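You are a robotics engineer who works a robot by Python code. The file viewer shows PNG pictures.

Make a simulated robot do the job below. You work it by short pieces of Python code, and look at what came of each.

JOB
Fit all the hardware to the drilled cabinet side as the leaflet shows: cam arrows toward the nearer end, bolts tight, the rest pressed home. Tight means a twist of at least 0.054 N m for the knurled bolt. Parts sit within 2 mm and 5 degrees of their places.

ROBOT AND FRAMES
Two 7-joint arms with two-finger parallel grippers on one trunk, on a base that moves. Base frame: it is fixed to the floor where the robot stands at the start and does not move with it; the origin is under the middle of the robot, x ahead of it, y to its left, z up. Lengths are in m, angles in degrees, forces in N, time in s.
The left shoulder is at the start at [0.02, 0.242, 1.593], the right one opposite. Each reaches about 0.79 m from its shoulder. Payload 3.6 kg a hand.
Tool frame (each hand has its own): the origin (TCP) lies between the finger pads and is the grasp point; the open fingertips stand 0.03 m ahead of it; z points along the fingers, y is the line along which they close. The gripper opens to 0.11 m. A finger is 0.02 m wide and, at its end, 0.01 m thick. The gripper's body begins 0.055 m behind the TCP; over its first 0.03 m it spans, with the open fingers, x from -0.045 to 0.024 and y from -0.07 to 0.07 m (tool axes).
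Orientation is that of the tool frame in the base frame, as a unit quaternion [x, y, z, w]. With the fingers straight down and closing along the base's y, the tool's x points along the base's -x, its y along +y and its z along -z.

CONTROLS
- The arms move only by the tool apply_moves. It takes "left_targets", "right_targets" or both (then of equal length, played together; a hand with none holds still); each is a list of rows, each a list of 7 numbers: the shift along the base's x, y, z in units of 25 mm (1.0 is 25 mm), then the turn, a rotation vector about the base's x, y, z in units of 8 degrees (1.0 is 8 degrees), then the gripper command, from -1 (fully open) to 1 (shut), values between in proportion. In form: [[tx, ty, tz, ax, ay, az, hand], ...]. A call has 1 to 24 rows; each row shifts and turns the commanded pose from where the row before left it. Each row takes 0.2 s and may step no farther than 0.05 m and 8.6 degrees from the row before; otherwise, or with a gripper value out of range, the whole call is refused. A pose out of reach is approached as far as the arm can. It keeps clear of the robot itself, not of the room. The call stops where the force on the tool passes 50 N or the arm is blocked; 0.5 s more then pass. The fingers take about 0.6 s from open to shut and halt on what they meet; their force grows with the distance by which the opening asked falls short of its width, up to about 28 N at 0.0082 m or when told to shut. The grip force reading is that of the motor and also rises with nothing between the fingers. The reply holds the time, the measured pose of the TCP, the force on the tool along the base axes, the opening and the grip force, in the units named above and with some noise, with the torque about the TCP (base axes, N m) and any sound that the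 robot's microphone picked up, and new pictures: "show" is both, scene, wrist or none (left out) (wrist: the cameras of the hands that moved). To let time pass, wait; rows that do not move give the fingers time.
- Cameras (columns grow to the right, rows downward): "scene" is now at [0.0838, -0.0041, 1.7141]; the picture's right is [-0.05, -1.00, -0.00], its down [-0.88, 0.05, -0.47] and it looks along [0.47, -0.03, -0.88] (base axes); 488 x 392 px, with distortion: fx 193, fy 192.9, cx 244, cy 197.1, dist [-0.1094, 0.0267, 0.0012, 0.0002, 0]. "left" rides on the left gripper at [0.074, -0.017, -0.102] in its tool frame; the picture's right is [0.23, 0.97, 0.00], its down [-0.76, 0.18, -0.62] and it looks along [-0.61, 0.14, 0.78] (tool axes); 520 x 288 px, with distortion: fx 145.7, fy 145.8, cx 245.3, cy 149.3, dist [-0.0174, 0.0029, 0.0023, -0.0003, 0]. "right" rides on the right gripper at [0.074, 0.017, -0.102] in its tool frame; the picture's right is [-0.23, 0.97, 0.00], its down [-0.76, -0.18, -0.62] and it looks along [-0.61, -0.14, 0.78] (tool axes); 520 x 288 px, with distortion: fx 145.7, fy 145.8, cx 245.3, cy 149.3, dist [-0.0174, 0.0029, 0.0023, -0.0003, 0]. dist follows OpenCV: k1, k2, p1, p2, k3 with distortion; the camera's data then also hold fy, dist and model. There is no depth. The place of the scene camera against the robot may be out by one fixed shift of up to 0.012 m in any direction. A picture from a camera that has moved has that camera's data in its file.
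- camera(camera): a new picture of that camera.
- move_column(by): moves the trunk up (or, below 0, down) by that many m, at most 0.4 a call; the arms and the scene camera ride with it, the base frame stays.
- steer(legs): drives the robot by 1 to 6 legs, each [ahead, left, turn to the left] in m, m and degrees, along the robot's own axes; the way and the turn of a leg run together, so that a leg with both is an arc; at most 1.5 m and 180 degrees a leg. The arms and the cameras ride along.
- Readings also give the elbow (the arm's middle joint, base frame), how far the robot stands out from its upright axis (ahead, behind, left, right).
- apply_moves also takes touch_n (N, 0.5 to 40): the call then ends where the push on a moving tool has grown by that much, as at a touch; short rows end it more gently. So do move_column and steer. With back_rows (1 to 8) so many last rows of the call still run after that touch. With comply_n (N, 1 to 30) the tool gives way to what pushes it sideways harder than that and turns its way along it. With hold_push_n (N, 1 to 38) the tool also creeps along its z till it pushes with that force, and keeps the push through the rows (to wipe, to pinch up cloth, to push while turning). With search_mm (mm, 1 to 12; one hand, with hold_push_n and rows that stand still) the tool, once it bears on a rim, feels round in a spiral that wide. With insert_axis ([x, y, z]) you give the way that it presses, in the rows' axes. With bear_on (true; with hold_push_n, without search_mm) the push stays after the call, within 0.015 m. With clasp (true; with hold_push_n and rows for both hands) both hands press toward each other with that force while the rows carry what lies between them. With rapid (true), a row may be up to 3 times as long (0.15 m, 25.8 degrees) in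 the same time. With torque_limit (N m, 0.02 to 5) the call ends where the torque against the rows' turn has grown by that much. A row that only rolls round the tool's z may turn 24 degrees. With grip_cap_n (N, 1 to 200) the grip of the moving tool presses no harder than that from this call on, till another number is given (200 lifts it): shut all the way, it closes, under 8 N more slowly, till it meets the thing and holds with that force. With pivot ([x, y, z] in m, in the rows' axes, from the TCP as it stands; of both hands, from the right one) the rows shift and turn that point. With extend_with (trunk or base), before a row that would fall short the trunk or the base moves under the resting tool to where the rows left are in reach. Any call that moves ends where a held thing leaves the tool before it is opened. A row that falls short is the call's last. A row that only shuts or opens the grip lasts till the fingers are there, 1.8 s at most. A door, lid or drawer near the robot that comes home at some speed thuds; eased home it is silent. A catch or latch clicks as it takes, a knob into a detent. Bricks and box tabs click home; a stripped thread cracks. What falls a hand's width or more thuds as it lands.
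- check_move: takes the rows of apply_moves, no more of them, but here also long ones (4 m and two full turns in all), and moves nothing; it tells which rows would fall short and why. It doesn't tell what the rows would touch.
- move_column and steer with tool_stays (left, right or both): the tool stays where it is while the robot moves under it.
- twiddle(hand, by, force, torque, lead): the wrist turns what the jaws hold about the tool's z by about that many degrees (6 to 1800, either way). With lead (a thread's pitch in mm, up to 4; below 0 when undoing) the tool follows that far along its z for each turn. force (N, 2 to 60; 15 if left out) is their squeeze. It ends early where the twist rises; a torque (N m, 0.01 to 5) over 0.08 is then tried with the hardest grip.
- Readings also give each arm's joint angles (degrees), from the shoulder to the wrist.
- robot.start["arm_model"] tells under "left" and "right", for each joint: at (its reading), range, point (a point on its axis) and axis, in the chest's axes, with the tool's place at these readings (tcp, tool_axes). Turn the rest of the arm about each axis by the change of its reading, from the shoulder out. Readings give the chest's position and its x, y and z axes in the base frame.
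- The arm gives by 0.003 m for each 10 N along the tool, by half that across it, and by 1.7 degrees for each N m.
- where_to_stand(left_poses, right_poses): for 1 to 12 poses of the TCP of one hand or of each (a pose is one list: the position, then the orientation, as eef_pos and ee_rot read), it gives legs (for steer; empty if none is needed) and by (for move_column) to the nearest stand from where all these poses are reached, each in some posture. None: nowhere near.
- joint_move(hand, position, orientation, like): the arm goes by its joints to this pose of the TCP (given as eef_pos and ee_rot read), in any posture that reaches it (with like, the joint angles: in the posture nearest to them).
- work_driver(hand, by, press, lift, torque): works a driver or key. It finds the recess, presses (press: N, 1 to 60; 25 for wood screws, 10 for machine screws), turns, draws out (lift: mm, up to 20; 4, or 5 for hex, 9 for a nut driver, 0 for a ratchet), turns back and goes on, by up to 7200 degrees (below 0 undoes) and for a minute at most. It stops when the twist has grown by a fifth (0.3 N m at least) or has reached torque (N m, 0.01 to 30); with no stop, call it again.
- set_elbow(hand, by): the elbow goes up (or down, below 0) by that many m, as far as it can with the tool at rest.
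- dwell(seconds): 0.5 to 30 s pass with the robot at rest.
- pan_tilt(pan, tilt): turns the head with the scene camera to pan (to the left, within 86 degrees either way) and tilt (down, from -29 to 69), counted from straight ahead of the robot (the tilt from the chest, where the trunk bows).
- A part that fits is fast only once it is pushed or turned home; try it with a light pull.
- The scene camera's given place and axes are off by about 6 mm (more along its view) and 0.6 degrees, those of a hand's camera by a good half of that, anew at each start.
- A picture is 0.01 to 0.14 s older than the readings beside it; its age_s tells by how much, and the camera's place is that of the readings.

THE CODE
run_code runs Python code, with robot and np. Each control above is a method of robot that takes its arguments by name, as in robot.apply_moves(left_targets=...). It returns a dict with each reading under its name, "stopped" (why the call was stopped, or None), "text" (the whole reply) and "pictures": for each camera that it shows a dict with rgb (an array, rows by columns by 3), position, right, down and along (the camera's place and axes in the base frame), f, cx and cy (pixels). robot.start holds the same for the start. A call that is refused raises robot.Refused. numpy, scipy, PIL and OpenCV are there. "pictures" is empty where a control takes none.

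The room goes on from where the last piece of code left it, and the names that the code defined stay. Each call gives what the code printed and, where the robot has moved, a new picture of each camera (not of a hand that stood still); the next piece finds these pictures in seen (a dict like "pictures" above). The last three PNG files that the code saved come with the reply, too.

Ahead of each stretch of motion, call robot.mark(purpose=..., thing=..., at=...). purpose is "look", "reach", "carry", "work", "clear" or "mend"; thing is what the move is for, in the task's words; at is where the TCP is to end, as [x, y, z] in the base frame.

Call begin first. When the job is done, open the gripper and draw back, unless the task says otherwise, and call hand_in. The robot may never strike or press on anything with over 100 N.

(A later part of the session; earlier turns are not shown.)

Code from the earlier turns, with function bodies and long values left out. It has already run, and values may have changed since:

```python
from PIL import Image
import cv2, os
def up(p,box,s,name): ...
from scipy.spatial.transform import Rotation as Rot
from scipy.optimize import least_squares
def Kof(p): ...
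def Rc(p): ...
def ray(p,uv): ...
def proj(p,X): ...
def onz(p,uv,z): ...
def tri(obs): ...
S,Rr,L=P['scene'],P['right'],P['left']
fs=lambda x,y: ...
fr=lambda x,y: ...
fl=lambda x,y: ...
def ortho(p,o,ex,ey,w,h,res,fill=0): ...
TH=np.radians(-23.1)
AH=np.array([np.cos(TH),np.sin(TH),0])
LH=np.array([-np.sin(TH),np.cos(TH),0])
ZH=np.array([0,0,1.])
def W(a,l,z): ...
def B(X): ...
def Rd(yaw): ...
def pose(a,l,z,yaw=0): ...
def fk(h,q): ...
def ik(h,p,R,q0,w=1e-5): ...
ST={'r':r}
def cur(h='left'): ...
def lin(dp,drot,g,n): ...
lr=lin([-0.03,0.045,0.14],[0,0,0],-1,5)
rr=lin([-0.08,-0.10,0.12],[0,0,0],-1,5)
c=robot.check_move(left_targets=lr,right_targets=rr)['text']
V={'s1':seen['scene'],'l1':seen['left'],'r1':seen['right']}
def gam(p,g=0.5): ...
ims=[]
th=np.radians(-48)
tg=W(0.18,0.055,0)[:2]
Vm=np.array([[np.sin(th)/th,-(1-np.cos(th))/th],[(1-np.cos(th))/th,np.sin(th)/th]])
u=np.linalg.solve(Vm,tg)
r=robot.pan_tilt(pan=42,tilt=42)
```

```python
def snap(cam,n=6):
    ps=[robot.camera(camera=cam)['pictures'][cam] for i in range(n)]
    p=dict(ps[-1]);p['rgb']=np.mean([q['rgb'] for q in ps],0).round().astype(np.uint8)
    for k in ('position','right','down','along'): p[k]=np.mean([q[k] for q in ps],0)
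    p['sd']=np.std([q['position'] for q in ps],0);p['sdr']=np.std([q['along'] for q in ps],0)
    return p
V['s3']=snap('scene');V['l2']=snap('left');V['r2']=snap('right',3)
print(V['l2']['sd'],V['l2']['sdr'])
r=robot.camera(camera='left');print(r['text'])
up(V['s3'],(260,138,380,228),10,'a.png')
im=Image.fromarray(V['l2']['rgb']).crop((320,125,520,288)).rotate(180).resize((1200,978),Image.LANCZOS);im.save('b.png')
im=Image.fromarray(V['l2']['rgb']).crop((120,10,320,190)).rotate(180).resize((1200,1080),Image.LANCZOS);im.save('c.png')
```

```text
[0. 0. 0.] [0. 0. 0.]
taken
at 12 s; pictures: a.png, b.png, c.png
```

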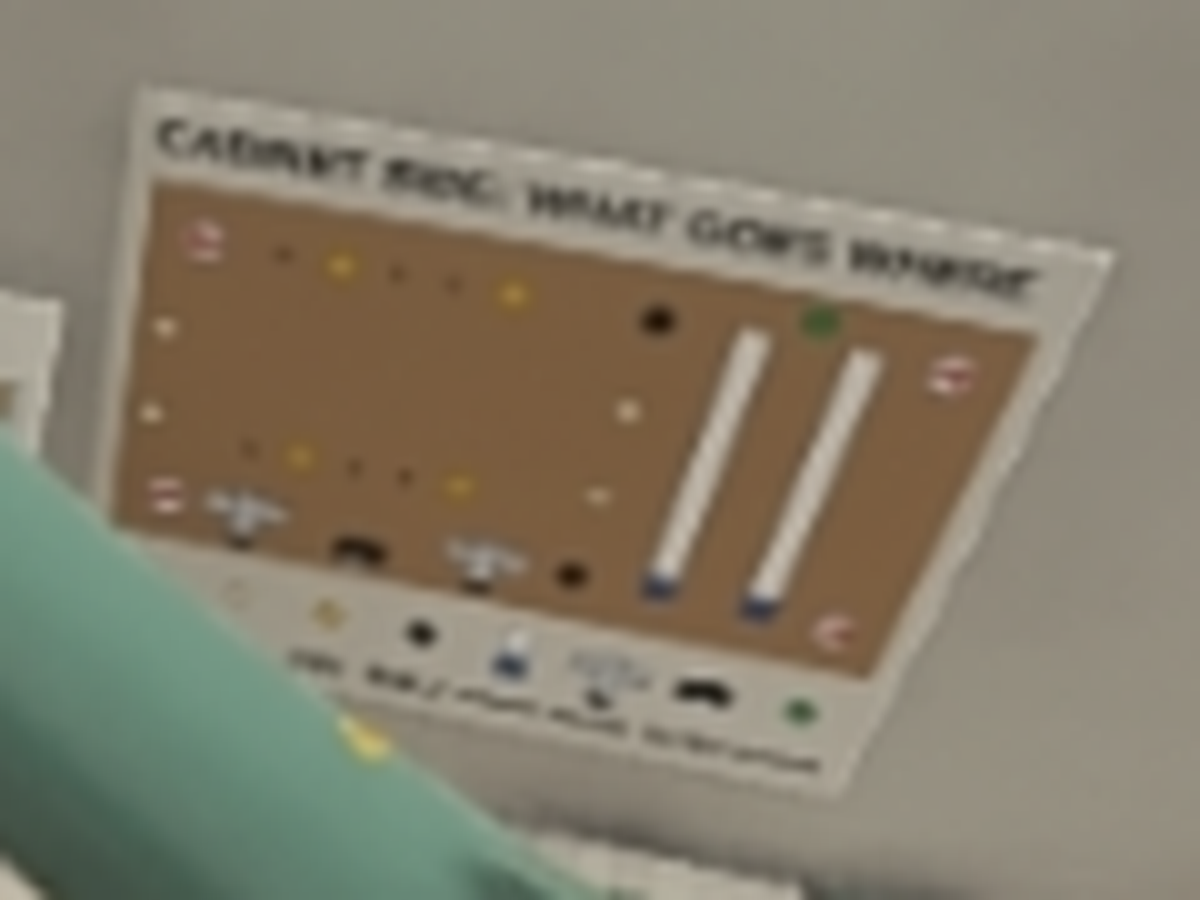

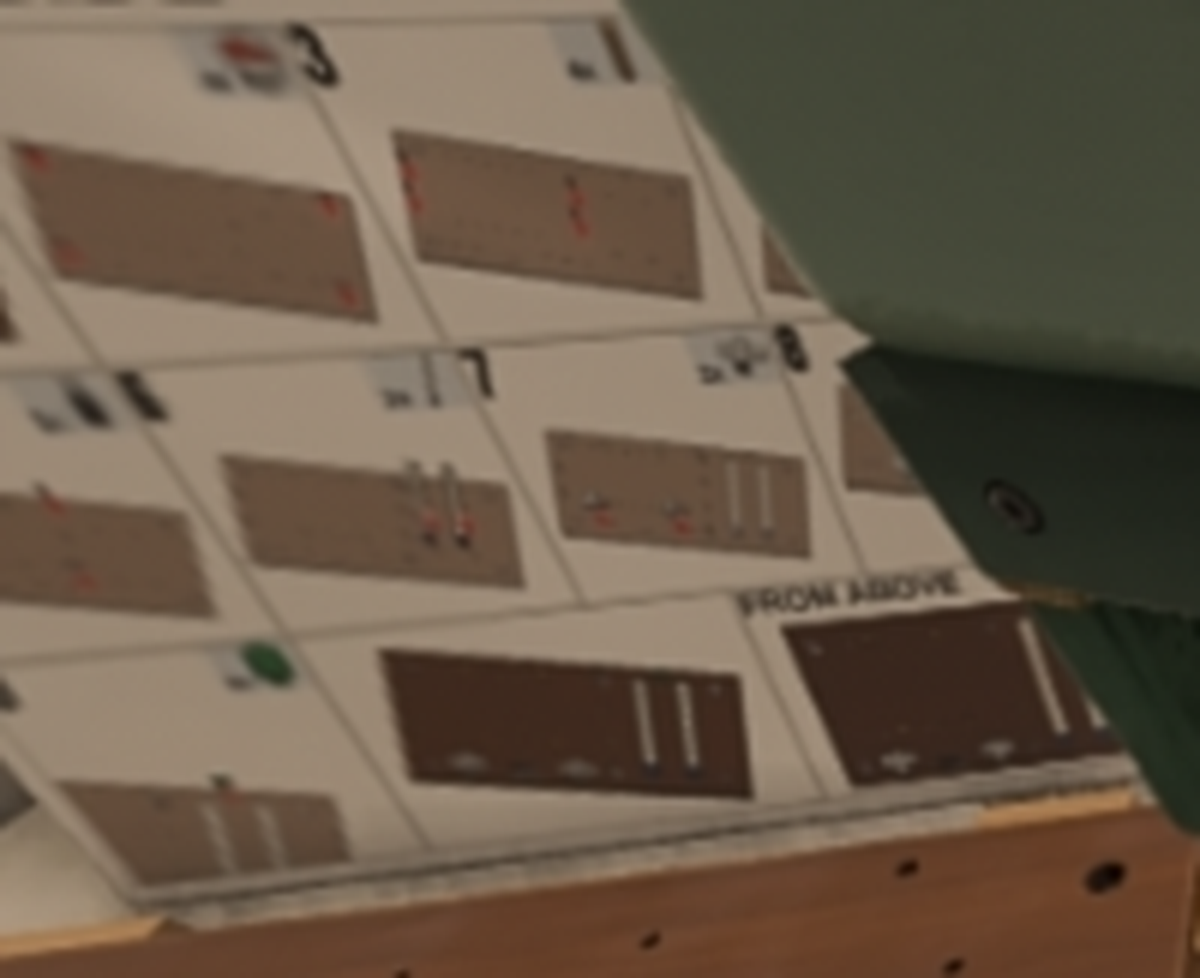

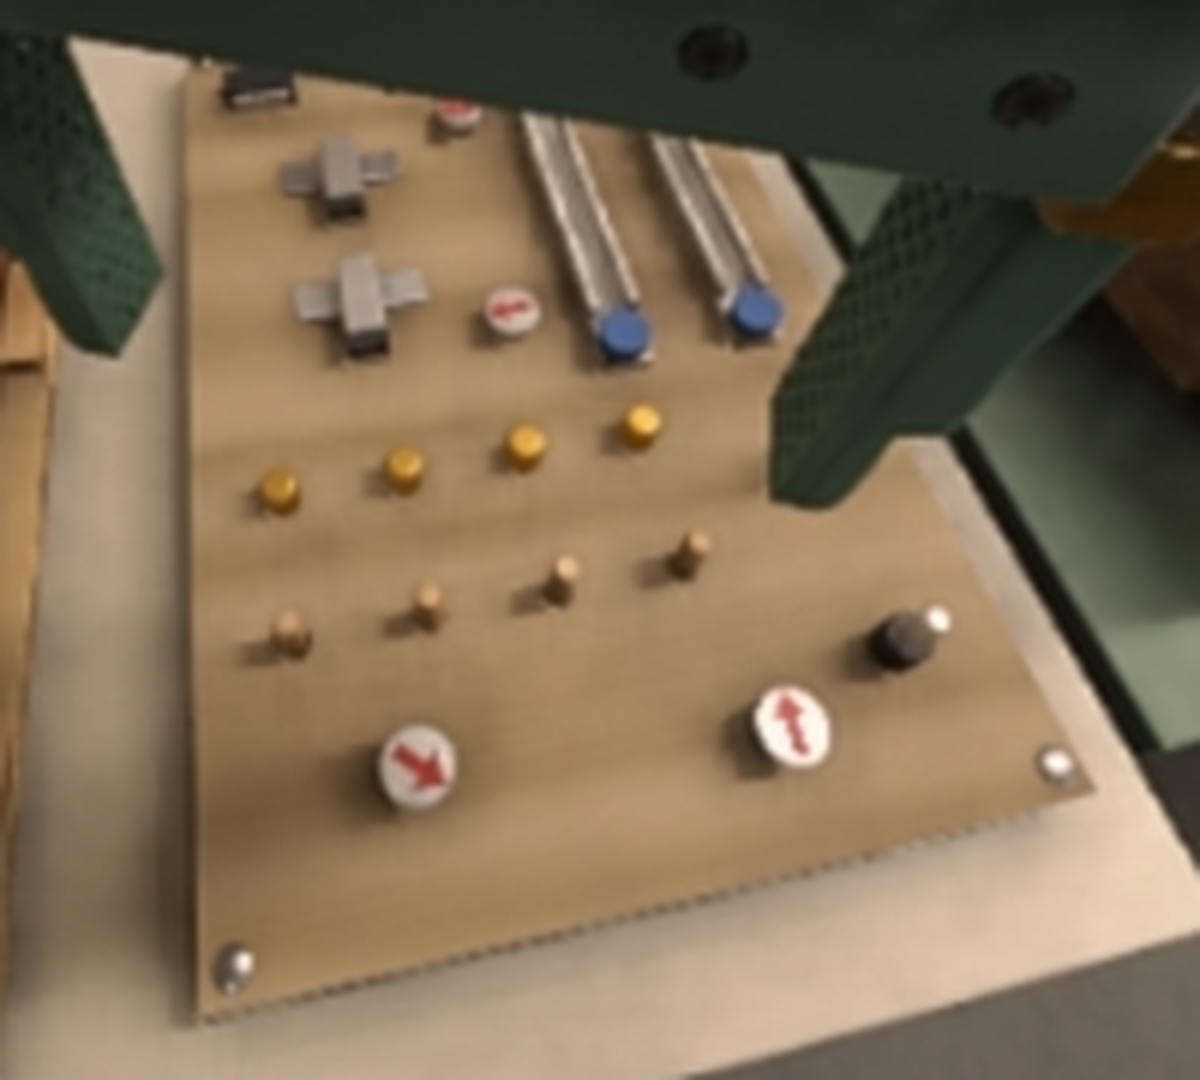

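```python
V['s0']=S;V['l0']=L;V['r0']=Rr
def top(p,a1,l1,w,h,z,res,grid=0.02):
    im=ortho(p,W(a1,l1,z),-LH,-AH,w,h,res).copy()
    if grid:
        for l in np.arange(np.ceil((l1-w)/grid),l1/grid)*grid:
            x=int(round((l1-l)/res));cv2.line(im,(x,0),(x,8),(0,255,255),1);cv2.putText(im,'%d'%round(l*1000),(x-12,20),0,0.35,(0,255,255),1)
        for a in np.arange(np.ceil((a1-h)/grid),a1/grid)*grid:
            y=int(round((a1-a)/res));cv2.line(im,(0,y),(8,y),(0,255,255),1);cv2.putText(im,'%d'%round(a*1000),(10,y+4),0,0.35,(0,255,255),1)
    return im
def sv(im,n): Image.fromarray(im).save(n)
sv(np.vstack([top(V['l2'],0.76,0.70,0.6,0.36,0.825,0.0005),top(V['s3'],0.76,0.70,0.6,0.36,0.825,0.0005)]),'a.png')
sv(np.hstack([top(V[k],0.82,0.12,0.3,0.42,0.82,0.0006) for k in ('l2','l1','r2')]),'b.png')
```

```text
at 12 s; pictures: a.png, b.png
```

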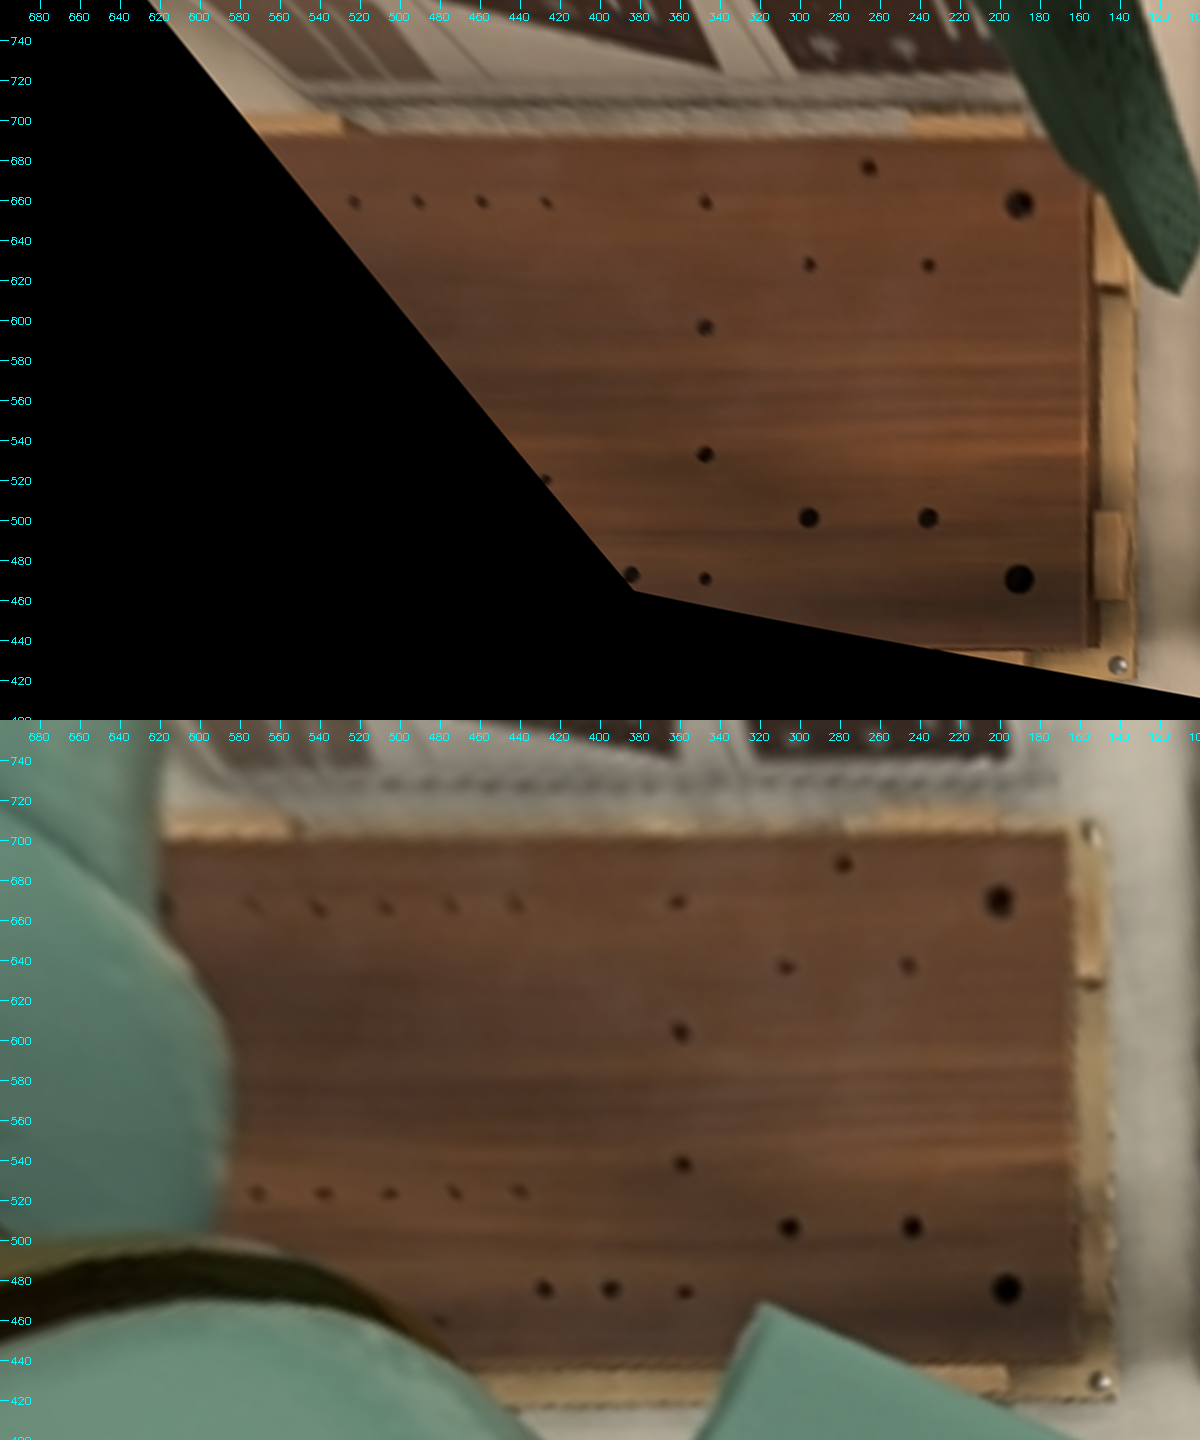

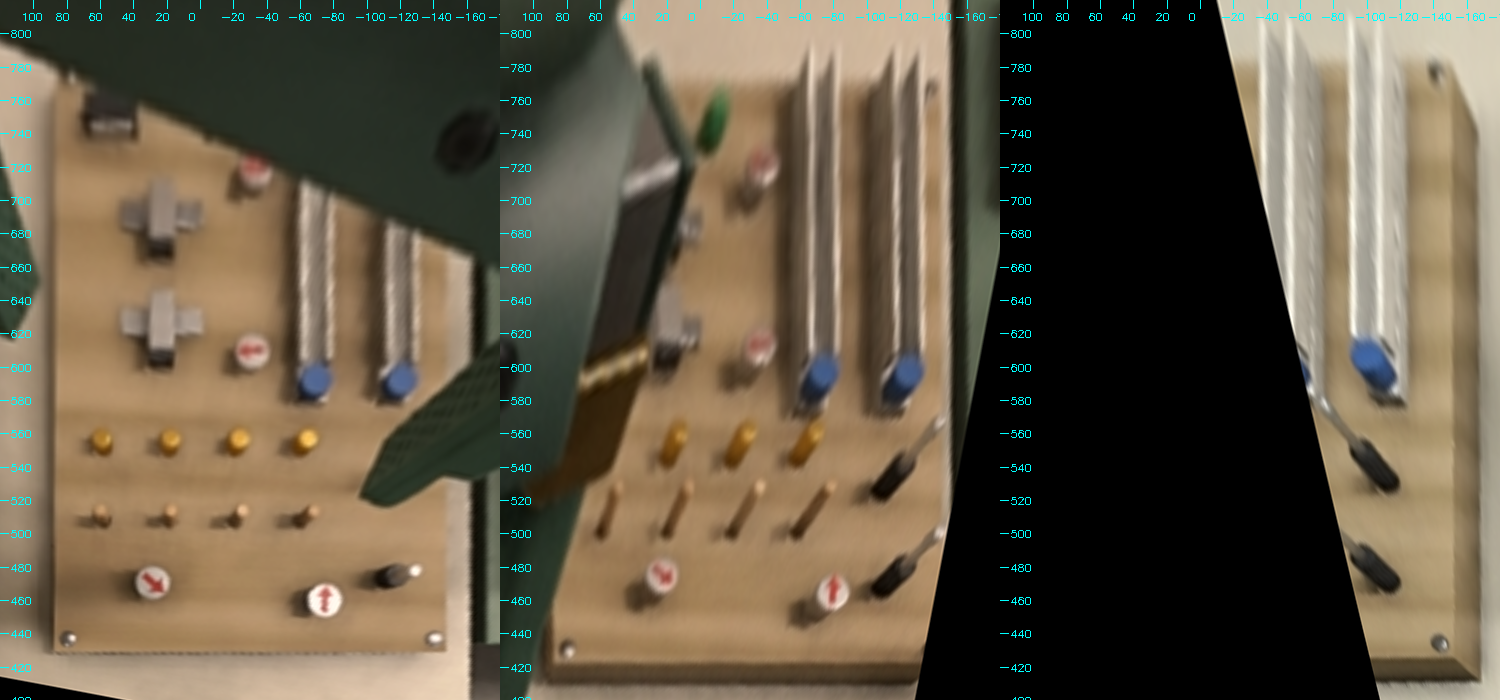

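```python
sv(np.vstack([top(V['r0'],0.76,0.70,0.6,0.36,0.822,0.0005),top(V['r1'],0.76,0.70,0.6,0.36,0.822,0.0005)]),'a.png')
im=Image.fromarray(V['l1']['rgb']).crop((0,55,150,200)).resize((1200,1160),Image.LANCZOS);im.save('b.png')
im=Image.fromarray(V['r2']['rgb']).crop((430,40,520,200)).resize((720,1280),Image.LANCZOS);im.save('c.png')
```

```text
at 12 s; pictures: a.png, b.png, c.png
```

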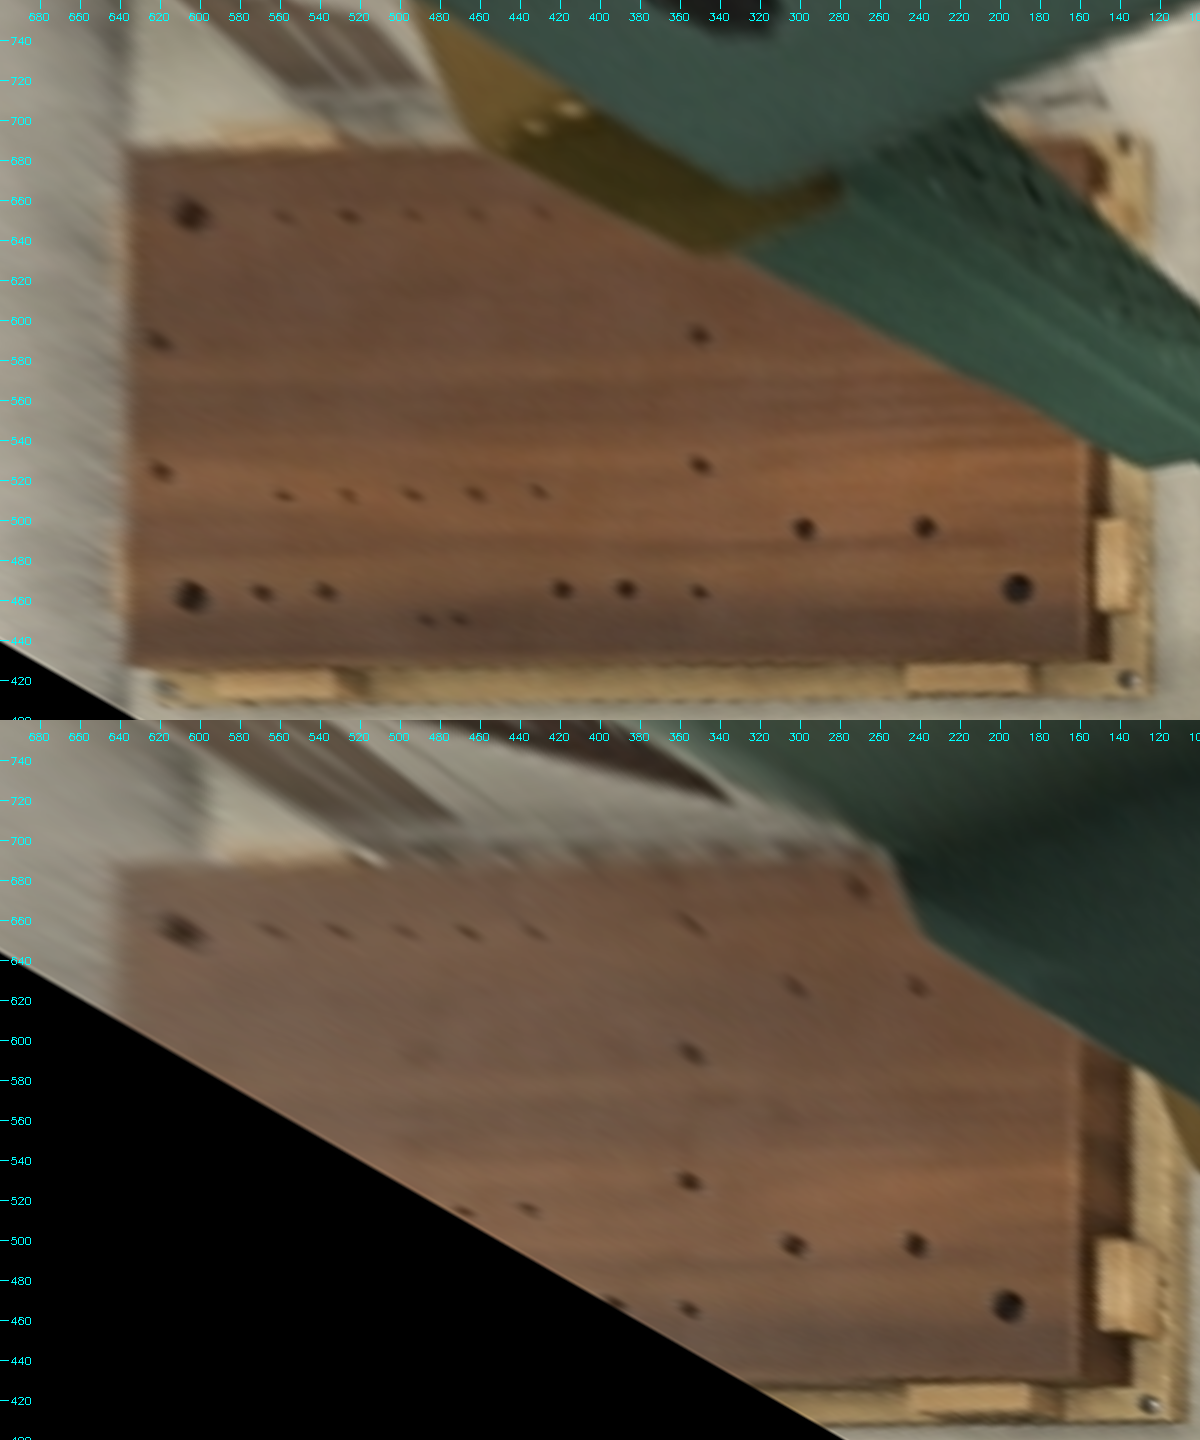

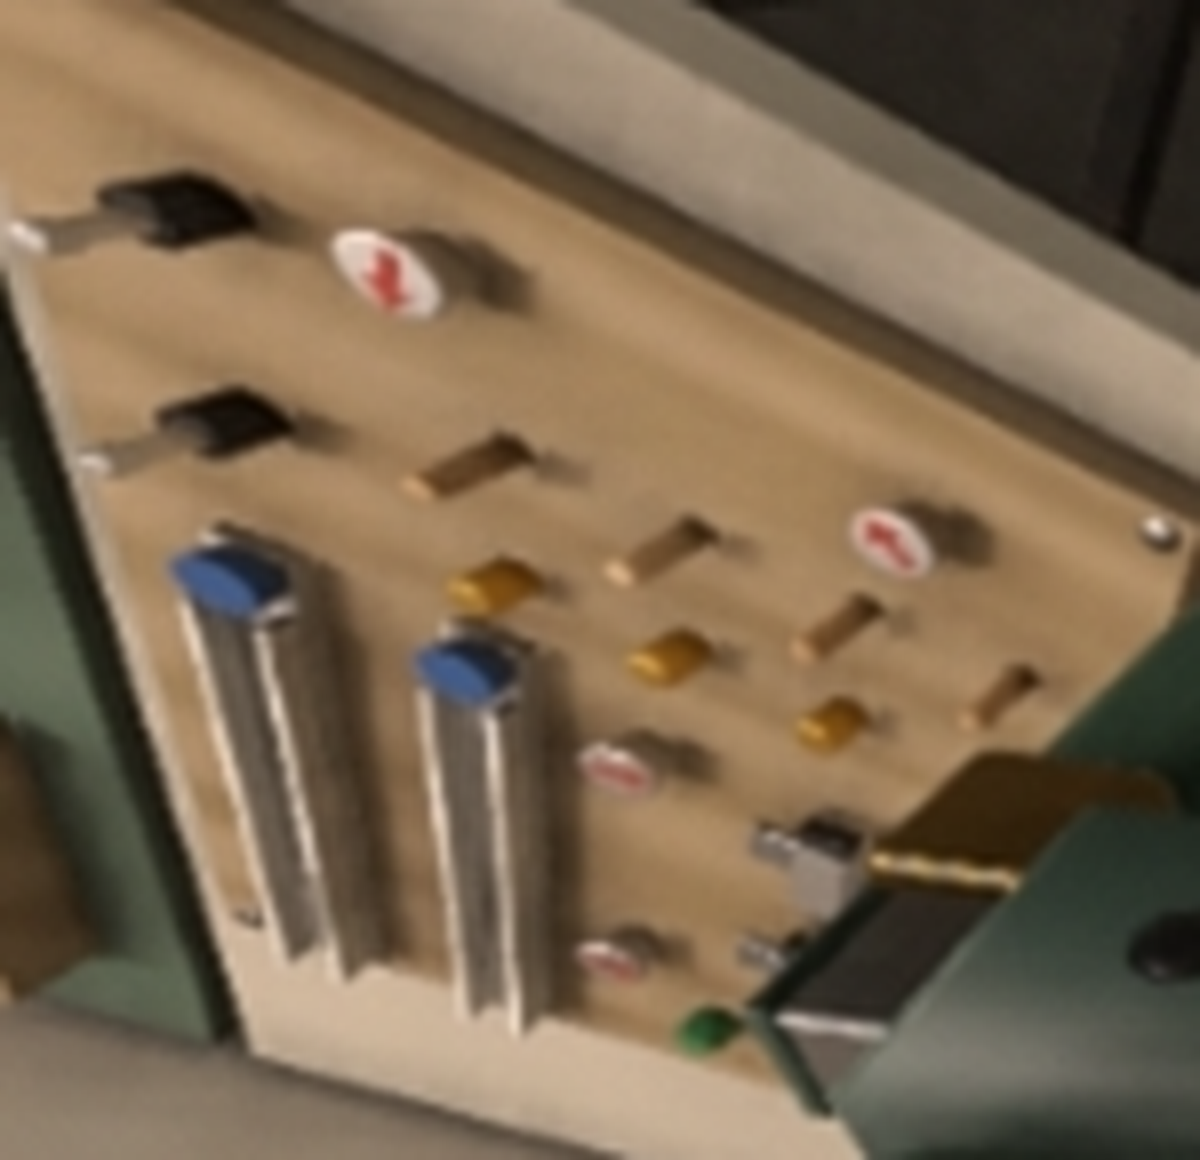

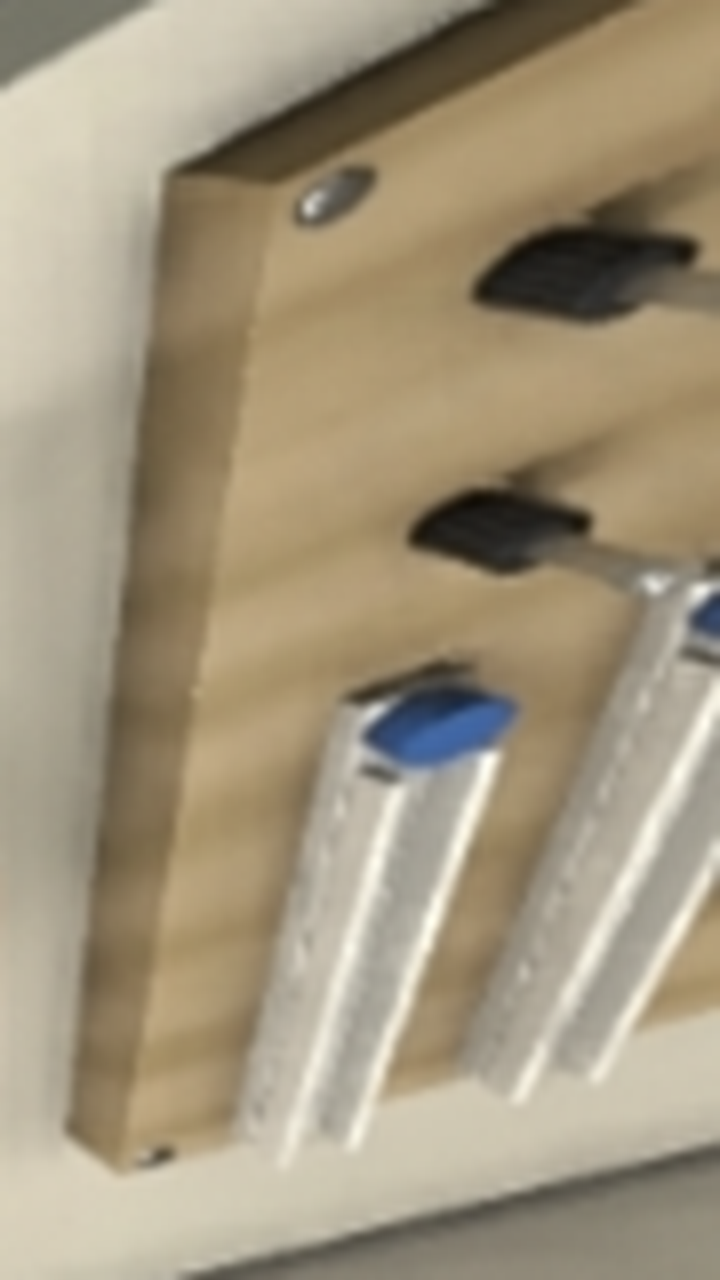

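```python
from scipy.spatial.transform import Slerp
RB=Rot.from_euler('z',TH)
def gcmd(w): return float(np.clip(1-2*w/0.11,-1,1))
ST['g']=-1.
def yawof(R):
    x=B(R.apply([-1,0,0]));return np.degrees(np.arctan2(x[1],x[0]))
def tiltof(R): return np.degrees(B(R.apply([0,0,1]))[:2])
def rep(r,full=False):
    R=Rot.from_quat(r['left_ee_rot'])
    print('t',r['t'],'pos',(B(r['left_eef_pos'])*1000).round(1),'yaw %.1f'%yawof(R),'tilt',tiltof(R).round(2),'F',B(r['left_force']).round(1),'T',B(r['left_ft_torque']).round(2),'w %.1f'%(r['left_width']*1000),'gf',r['left_finger_force'],'stop',r['stopped'])
    std=('t:','left_e','left_fo','left_ft','left_wi','left_fi','left_jo','right_','trunk tr','robot x','stands','chest','head pan')
    ex=[l for l in r['text'].split('\n') if not l.startswith(std)]
    if ex: print('   >>',' | '.join(ex))
    if full: print('   q',r['left_joint angles'],'elbow',B(r['left_elbow']).round(3),'chest',B(r['chest position']).round(4),r['robot x, y, heading'])
def rows_to(wps,Rt=None,g=None,vmax=0.04,rmax=7.5,smooth=True,nmin=1,rspan=(0,1)):
    p0,Rs=cur();pts=[p0]+[W(*w) for w in wps]
    if smooth and len(pts)>2:
        out=[pts[0]]
        for i in range(1,len(pts)-1):
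            d0=pts[i]-pts[i-1];d1=pts[i+1]-pts[i];n0=np.linalg.norm(d0);n1=np.linalg.norm(d1)
            c=min(0.4*n0,0.4*n1,0.025)
            A=pts[i]-d0/max(n0,1e-9)*c;C=pts[i]+d1/max(n1,1e-9)*c
            out+=[(1-t)**2*A+2*t*(1-t)*pts[i]+t*t*C for t in np.linspace(0,1,7)]
        pts=out+[pts[-1]]
    pts=np.array(pts);s=np.r_[0,np.cumsum(np.linalg.norm(np.diff(pts,axis=0),axis=1)+1e-9)]
    if Rt is None: Rt=Rs
    if isinstance(Rt,(int,float,np.floating)):
        dy=Rt-yawof(Rs);dy=(dy+180)%360-180;Rt=Rd(Rt)
    rv=(Rt*Rs.inv()).as_rotvec();ang=np.degrees(np.linalg.norm(rv))
    for n in range(max(nmin,1),49):
        t=np.linspace(0,1,n+1);e=0.45*t+0.55*(3*t*t-2*t**3)
        Pp=np.stack([np.interp(e*s[-1],s,pts[:,k]) for k in range(3)],1)
        er=np.clip((t-rspan[0])/(rspan[1]-rspan[0]),0,1)
        if np.linalg.norm(np.diff(Pp,axis=0),axis=1).max()<=vmax and np.diff(er).max()*ang<=rmax: break
    g=ST['g'] if g is None else g
    return [list((Pp[i+1]-Pp[i])/0.025)+list(np.degrees(rv)*(er[i+1]-er[i])/8)+[g] for i in range(n)]
def play(rows,quiet=False,full=False,**kw):
    kw.setdefault('show','none')
    for i in range(0,len(rows),24):
        r=robot.apply_moves(left_targets=[[float(x) for x in q] for q in rows[i:i+24]],**kw);ST['r']=r;ST['g']=rows[min(i+23,len(rows)-1)][6]
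        if r['stopped']: break
    if not quiet: rep(r,full)
    return r
def go(wps,Rt=None,w=None,check=False,**kw):
    k2={k:kw.pop(k) for k in ('vmax','rmax','smooth','nmin','rspan') if k in kw}
    rows=rows_to(wps,Rt,None if w is None else gcmd(w),**k2)
    if check:
        c=robot.check_move(left_targets=[[float(x) for x in q] for q in rows[:24]])['text']
        if not c.startswith('every'): print('CHECK:',c);raise RuntimeError('reach')
    return play(rows,**kw)
def mark(pu,th,at): robot.mark(purpose=pu,thing=th,at=[float(x) for x in W(*at)])
def look(name,n=5):
    p=snap('left',n);p['r']=ST['r'];V[name]=p;return p
V['l2']['r']=ST['r']
mark('reach','cam',(0.469,0.029,0.91))
r=go([(0.469,0.029,0.91)],-35,w=0.036,check=True,full=True,nmin=5)
p=look('a0')
up(p,(100,0,400,200),4.5,'a.png')
```

```text
t 12.9 pos [468.6  27.4 911.1] yaw -34.9 tilt [-0.1   0.13] F [-0.1  0.8  0.4] T [-0.    0.01 -0.01] w 36.6 gf 0.1 stop None
   >> left joints allow a turn about the tool's z of: [290.0, -50.0]
   q [68.7, 29.2, -107.6, 122.2, 83.1, -93.7, 117.4] elbow [0.605 0.271 1.177] chest [0.2034 0.0462 1.3055] [0.1917, -0.02, -47.3]
at 13 s; pictures: scene, left, a.png
```

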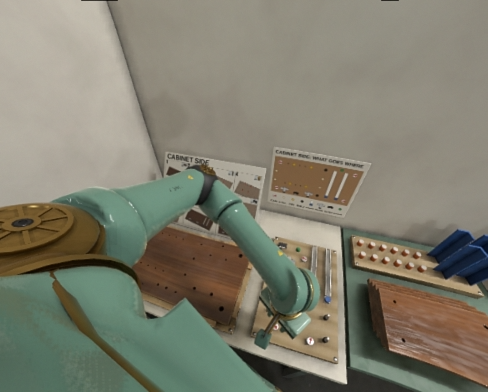

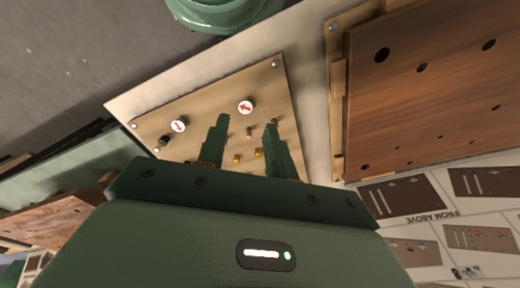

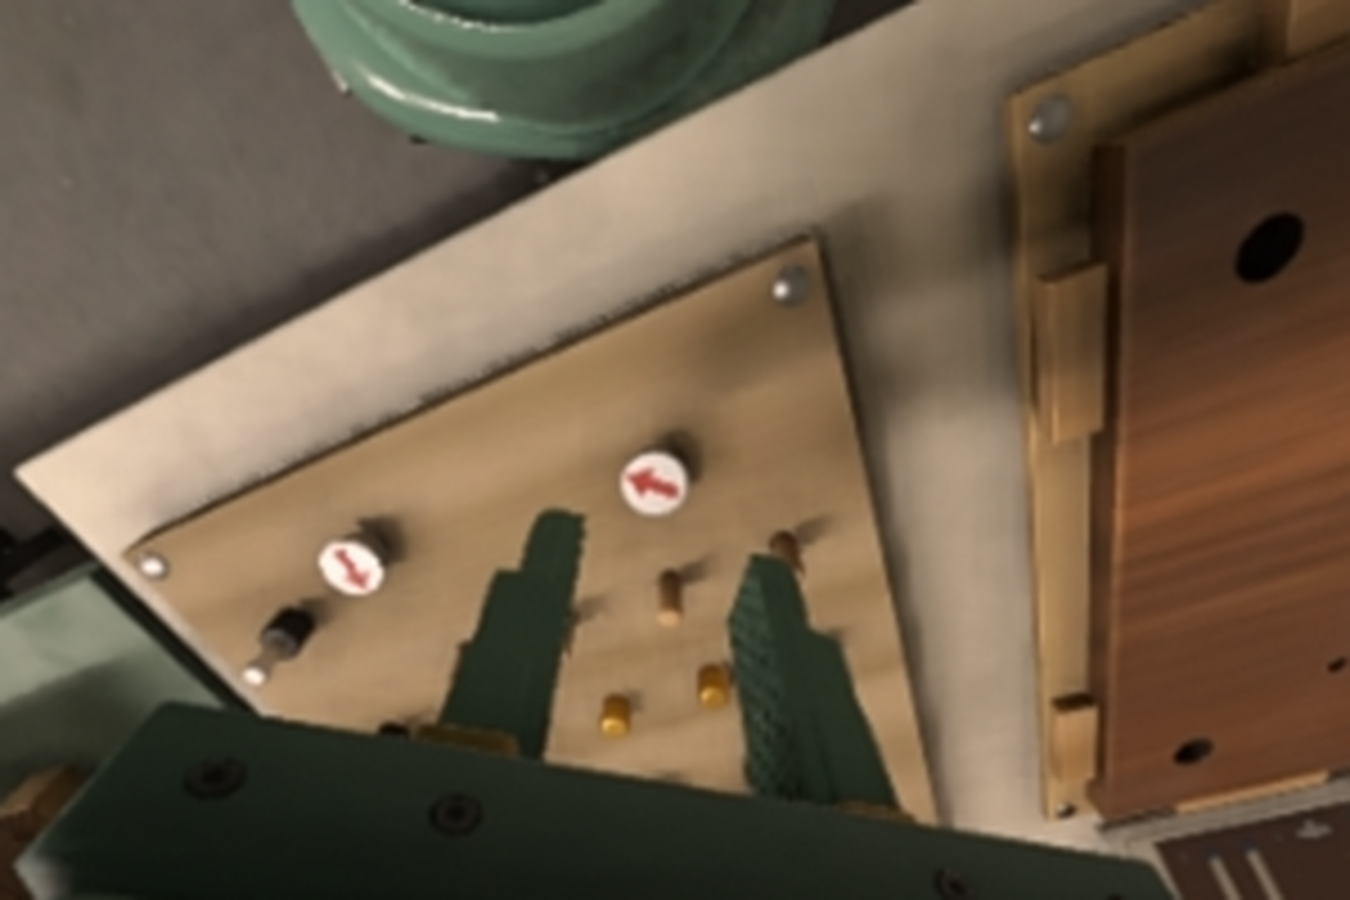

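```python
r2=robot.camera(camera='left');print(r2.keys(), r2['pictures']['left']['age_s'])
for k in ('l0','l2','a0'):
    p=V[k];r=p.get('r',robot.start);Rt=Rot.from_quat(r['left_ee_rot'])
    print(k,Rt.inv().apply(p['position']-r['left_eef_pos']),(Rt.as_matrix().T@Rc(p)).T.ravel(),p.get('sd'),p['age_s'])
print(seen['left']['position'],V['a0']['position'],r2['pictures']['left']['position'])
sv(np.vstack([top(V['a0'],0.76,0.45,0.62,0.36,0.822,0.0005)]),'a.png')
```

```text
dict_keys(['stopped', 'text', 'taken', 'pictures']) 0.049
l0 [ 0.0733 -0.018  -0.1008] [ 0.2287  0.9735 -0.0009 -0.7611  0.1782 -0.6236 -0.6069  0.1433  0.7818] None 0.027
l2 [ 0.073  -0.0169 -0.1019] [ 0.2272  0.9739 -0.0009 -0.7624  0.1773 -0.6224 -0.606   0.1421  0.7827] [0. 0. 0.] 0.041
a0 [ 0.0736 -0.0168 -0.1011] [ 0.2279  0.9737  0.0014 -0.7608  0.1789 -0.6238 -0.6077  0.1412  0.7816] [0. 0. 0.] 0.049
[ 0.3886 -0.1055  1.0124] [ 0.3886 -0.1055  1.0124] [ 0.3886 -0.1055  1.0124]
at 13 s; pictures: a.png
```

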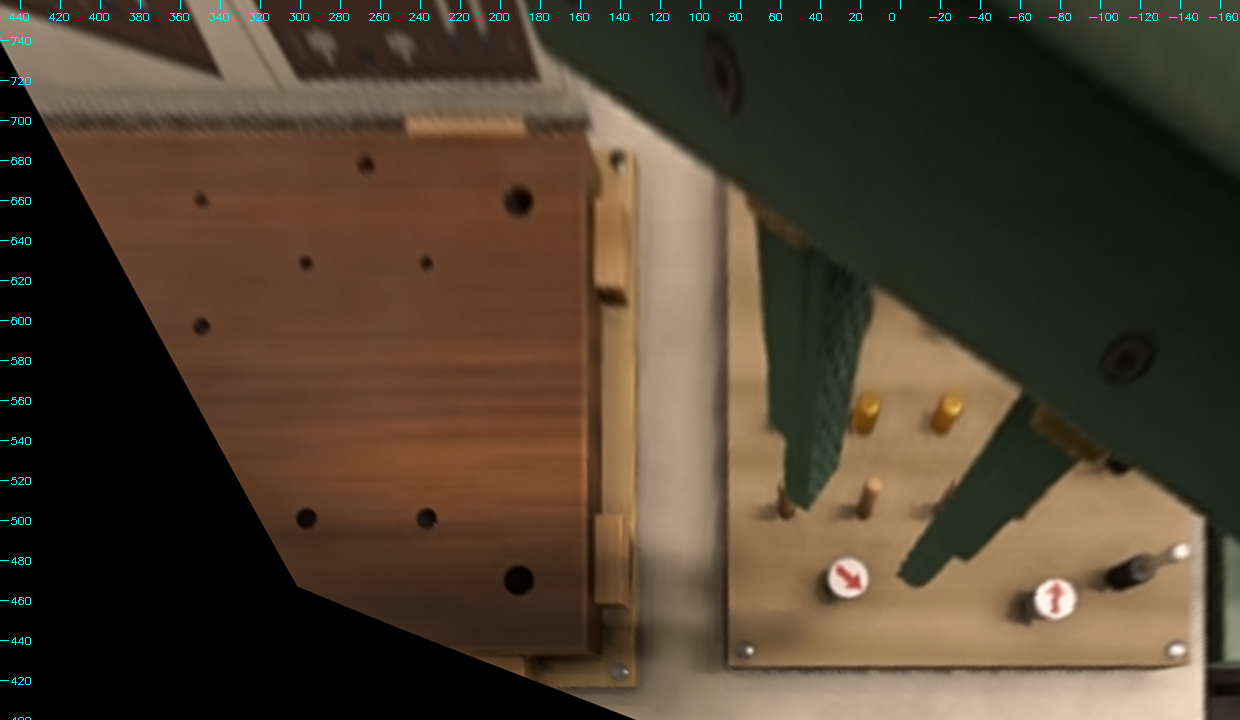

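```python
H={'camNR':[.471,.191,.0075],'camFR':[.661,.191,.0075],'camNL':[.470,.607,.0075],'camFL':[.661,.607,.0075],
'rN1':[.502,.237,.005],'rN2':[.502,.297,.005],'rF1':[.630,.237,.0035],'rF2':[.630,.297,.0035],'bump':[.679,.267,.004],
'boltN':[.471,.349,.003],'boltF':[.661,.349,.003],'dowRN':[.534,.349,.004],'dowRF':[.598,.349,.004],'dowLN':[.533,.622,.004],'dowLF':[.597,.622,.004],
'plR1':[.473,.386,.004],'plR2':[.473,.418,.004],'plL1':[.472,.538,.004],'plL2':[.472,.570,.004],'ca1':[.457,.470,.0025],'ca2':[.457,.486,.0025]}
for i in range(5):
    H['pN%d'%i]=[.521,.558-.032*i,.0025];H['pF%d'%i]=[.661,.558-.032*i,.0025]
CAL={'dt':np.zeros(3),'dr':np.zeros(3),'zp':0.822,'tilt':np.zeros(2)}
def cor(p,dt=None,dr=None):
    dt=CAL['dt'] if dt is None else dt;dr=CAL['dr'] if dr is None else dr
    R=Rc(p);U,_,Vt=np.linalg.svd(R);R=U@Vt
    q=dict(p);q['position']=p['position']+R@dt;R=R@cv2.Rodrigues(np.array(dr,float))[0]
    q['right'],q['down'],q['along']=R.T;return q
def patch(p,a,l,z,half,res):
    n=int(round(half/res));g=(np.arange(2*n+1)-n)*res
    ll,aa=np.meshgrid(l-g,a-g);X=aa[...,None]*AH+ll[...,None]*LH+z*ZH
    uv=proj(p,X.reshape(-1,3)).reshape(aa.shape+(2,)).astype(np.float32)
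    ok=uv[...,0].min()>1 and uv[...,1].min()>1 and uv[...,0].max()<p['rgb'].shape[1]-2 and uv[...,1].max()<p['rgb'].shape[0]-2 and (X[n,n]-p['position'])@p['along']>0.02
    return cv2.remap(p['rgb'].astype(np.float32),uv[...,0],uv[...,1],cv2.INTER_CUBIC),aa,ll,ok
def det_hole(p,a,l,r,z=None,it=3):
    z=CAL['zp'] if z is None else z
    X=W(a,l,z);d=np.linalg.norm(X-p['position']);cs=(p['position'][2]-z)/d
    px=d/p['f']/cs*(((X-p['position'])@p['along'])/d)
    if px<=0 or px>1.3*r: return None
    a0,l0=a,l
    for i in range(it):
        ro=r+0.001+1.3*px+(0.002 if i==0 else 0)
        im,aa,ll,ok=patch(p,a,l,z,ro+0.002,0.0002)
        if not ok: return None
        rr=np.hypot(aa-a,ll-l);ring=(rr>ro)&(rr<ro+0.002)
        Rr_=im[...,0]
        if np.mean(im[ring][:,0]>1.15*im[ring][:,1])<0.985: return None
        A=np.c_[np.ones(ring.sum()),aa[ring]-a,ll[ring]-l];c=np.linalg.lstsq(A,Rr_[ring],rcond=None)[0]
        if np.std(A@c-Rr_[ring])/c[0]>0.12: return None
        dk=1-Rr_/(c[0]+c[1]*(aa-a)+c[2]*(ll-l));m=rr<ro
        pk=np.percentile(dk[m],97)
        if pk<0.25: return None
        w=np.clip((dk-0.2*pk)/(0.35*pk),0,1)*m
        a=(w*aa).sum()/w.sum();l=(w*ll).sum()/w.sum()
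    if np.hypot(a-a0,l-l0)>0.006: return None
    return dict(a=a,l=l,r=np.sqrt(w.sum()/np.pi)*0.0002,uv=proj(p,W(a,l,z)),px=px,pk=pk)
def det_cam(p,a,l,z,r=0.01):
    for i in range(3):
        im,aa,ll,ok=patch(p,a,l,z,r+0.007,0.0002)
        if not ok: return None
        rr=np.hypot(aa-a,ll-l);sc=im[...,2]/np.maximum(im[...,0],1)
        Bl=im[...,2];hi=np.percentile(Bl[rr<r*0.9],75)
        ang=np.linspace(0,2*np.pi,72,endpoint=False);rs=np.arange(0.6*r,r+0.005,0.0001);n=im.shape[0]//2
        prof=cv2.remap(Bl,(n-np.outer(np.sin(ang),rs)/0.0002).astype(np.float32),(n-np.outer(np.cos(ang),rs)/0.0002).astype(np.float32),cv2.INTER_LINEAR)
        from scipy.ndimage import gaussian_filter1d
        gr=gaussian_filter1d(prof,4,axis=1,order=1);k=gr.argmin(1);re=rs[k]
        pa=a+re*np.cos(ang);pl=l+re*np.sin(ang)
        s=least_squares(lambda x:(np.hypot(pa-x[0],pl-x[1])-x[2])*1000,[a,l,r],loss='cauchy',f_scale=0.25,x_scale=1e-3)
        a,l,rf=s.x
    im,aa,ll,ok=patch(p,a,l,z,r+0.002,0.0002);rr=np.hypot(aa-a,ll-l)
    red=(im[...,0]-im[...,1])/np.maximum(im[...,0]+im[...,1],1);m=rr<0.85*rf
    lo=np.percentile(red[m],20);hi2=np.percentile(red[m],97);w=np.clip((red-lo)/(hi2-lo)-0.25,0,0.6)*m
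    ca=(w*aa).sum()/w.sum();cl=(w*ll).sum()/w.sum();D=np.stack([aa-ca,ll-cl],-1)
    C=np.einsum('ij,ijk,ijl->kl',w,D,D)/w.sum();e=np.linalg.eigh(C)[1][:,1]
    t=D@e;o=D@np.array([-e[1],e[0]])
    if (w*t*o*o).sum()<0: e=-e
    return dict(a=a,l=l,r=rf,uv=proj(p,W(a,l,z)),ang=np.degrees(np.arctan2(e[1],e[0])),res=np.median(np.abs(s.fun)),off=np.array([ca-a,cl-l]))
OBS={}   # (view,name)->uv,weight
def addholes(k,pr=True,skip=()):
    p=cor(V[k]);out={}
    for n,(a,l,r) in H.items():
        if n in DONE or n in skip: continue
        d=det_hole(p,a,l,r)
        if d:
            OBS[k,n]=(d['uv'],d['px']);out[n]=d
    if pr: print(k,' '.join('%s(%.1f,%.1f r%.1f)'%(n,(d['a']-H[n][0])*1e3,(d['l']-H[n][1])*1e3,d['r']*1e3) for n,d in out.items()))
    return out
DONE=set()
for k in ('l0','l2','a0'): addholes(k)
LM={'cA':[.470,.029,.826],'cB':[.460,-.074,.826],'cC':[.607,-.031,.826]}
for k in ('l0','l1','l2','a0'):
    for n,x in LM.items():
        if n=='cC' and k!='l2': continue
        d=det_cam(cor(V[k]),*x);print(k,n,d)
        if d and d['res']<0.35: OBS[k,n]=(d['uv'],0.001)
```

```text
l0 camNR(-2.7,-0.6 r7.3) rN1(-3.0,-0.9 r5.7) rN2(-2.7,-0.9 r5.9) dowRN(-3.2,-1.3 r5.7) plR1(-2.6,-0.4 r5.2) plR2(-3.1,-1.7 r5.4)
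l2 camNR(-0.1,1.4 r7.5) camFR(-0.4,1.2 r7.4) rN1(-0.3,1.4 r5.2) rN2(0.1,1.7 r5.2) rF1(-0.4,1.3 r3.9) rF2(-0.1,1.4 r3.7) bump(-0.0,1.5 r4.4) boltF(0.4,1.9 r3.7) dowRN(-0.1,2.0 r4.3) dowRF(0.1,2.2 r4.5)
a0 camNR(-1.0,-0.2 r7.6) camFR(-1.6,-0.2 r7.4) rN1(-1.2,-0.2 r5.2) rN2(-1.1,-0.0 r5.3) rF1(-1.5,0.1 r3.6) rF2(-1.4,0.2 r3.6) bump(-1.2,0.2 r4.5) boltF(-0.9,0.6 r3.7) dowRF(-1.2,0.4 r4.4)
l0 cA {'a': np.float64(0.4683658678816744), 'l': np.float64(0.026343267115960325), 'r': np.float64(0.009651263317713545), 'uv': array([161.0512,  92.5799]), 'ang': np.float64(-129.61861343529785), 'res': np.float64(0.2036286061786602), 'off': array([-0.0006, -0.0014])}
l0 cB {'a': np.float64(0.45844933828921625), 'l': np.float64(-0.07362658881105898), 'r': np.float64(0.009354550322898962), 'uv': array([120.2481,  64.3724]), 'ang': np.float64(-6.681189022687843), 'res': np.float64(0.5556920743925685), 'off': array([ 0.0019, -0.0004])}
l1 cA {'a': np.float64(0.4685891366916597), 'l': np.float64(0.026107034932633714), 'r': np.float64(0.009328568190473749), 'uv': array([110.9716, 122.4463]), 'ang': np.float64(-131.5415569167285), 'res': np.float64(0.32604479688463656), 'off': array([-0.0002, -0.0014])}
l1 cB {'a': np.float64(0.4585830144088288), 'l': np.float64(-0.07426094209978439), 'r': np.float64(0.009289419106239425), 'uv': array([47.9131, 88.8116]), 'ang': np.float64(-6.296852274552278), 'res': np.float64(0.31058089555790513), 'off': array([ 0.0017, -0.0001])}
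l2 cA {'a': np.float64(0.46983410348303567), 'l': np.float64(0.028622473178961258), 'r': np.float64(0.009518120970651078), 'uv': array([249.8835,  61.8788]), 'ang': np.float64(-131.51299938687222), 'res': np.float64(0.22950722138613805), 'off': array([-0.0007, -0.0007])}
l2 cB {'a': np.float64(0.4595622593839061), 'l': np.float64(-0.07239291994697314), 'r': np.float64(0.009514989025002342), 'uv': array([187.2885,  68.5488]), 'ang': np.float64(-4.315285944525529), 'res': np.float64(0.1179158735061022), 'off': array([ 0.0012, -0.0001])}
l2 cC {'a': np.float64(0.6053911239229576), 'l': np.float64(-0.02988725759220428), 'r': np.float64(0.00972538000515157), 'uv': array([234.0942, 137.7544]), 'ang': np.float64(95.78245320582708), 'res': np.float64(0.19109245327563612), 'off': array([0.0008, 0.0019])}
a0 cA {'a': np.float64(0.46965799744850456), 'l': np.float64(0.02670493894885015), 'r': np.float64(0.009508948761995217), 'uv': array([244.9431, 107.1855]), 'ang': np.float64(-130.52299321620418), 'res': np.float64(0.11654445655685536), 'off': array([-0.0003, -0.0007])}
a0 cB {'a': np.float64(0.45947156299596736), 'l': np.float64(-0.07467293258215842), 'r': np.float64(0.009678756405433867), 'uv': array([177.6178, 125.911 ]), 'ang': np.float64(-4.156207923905608), 'res': np.float64(0.18923297099484626), 'off': array([ 0.0009, -0.0002])}
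at 13 s; pictures: none, as the robot has not moved
```

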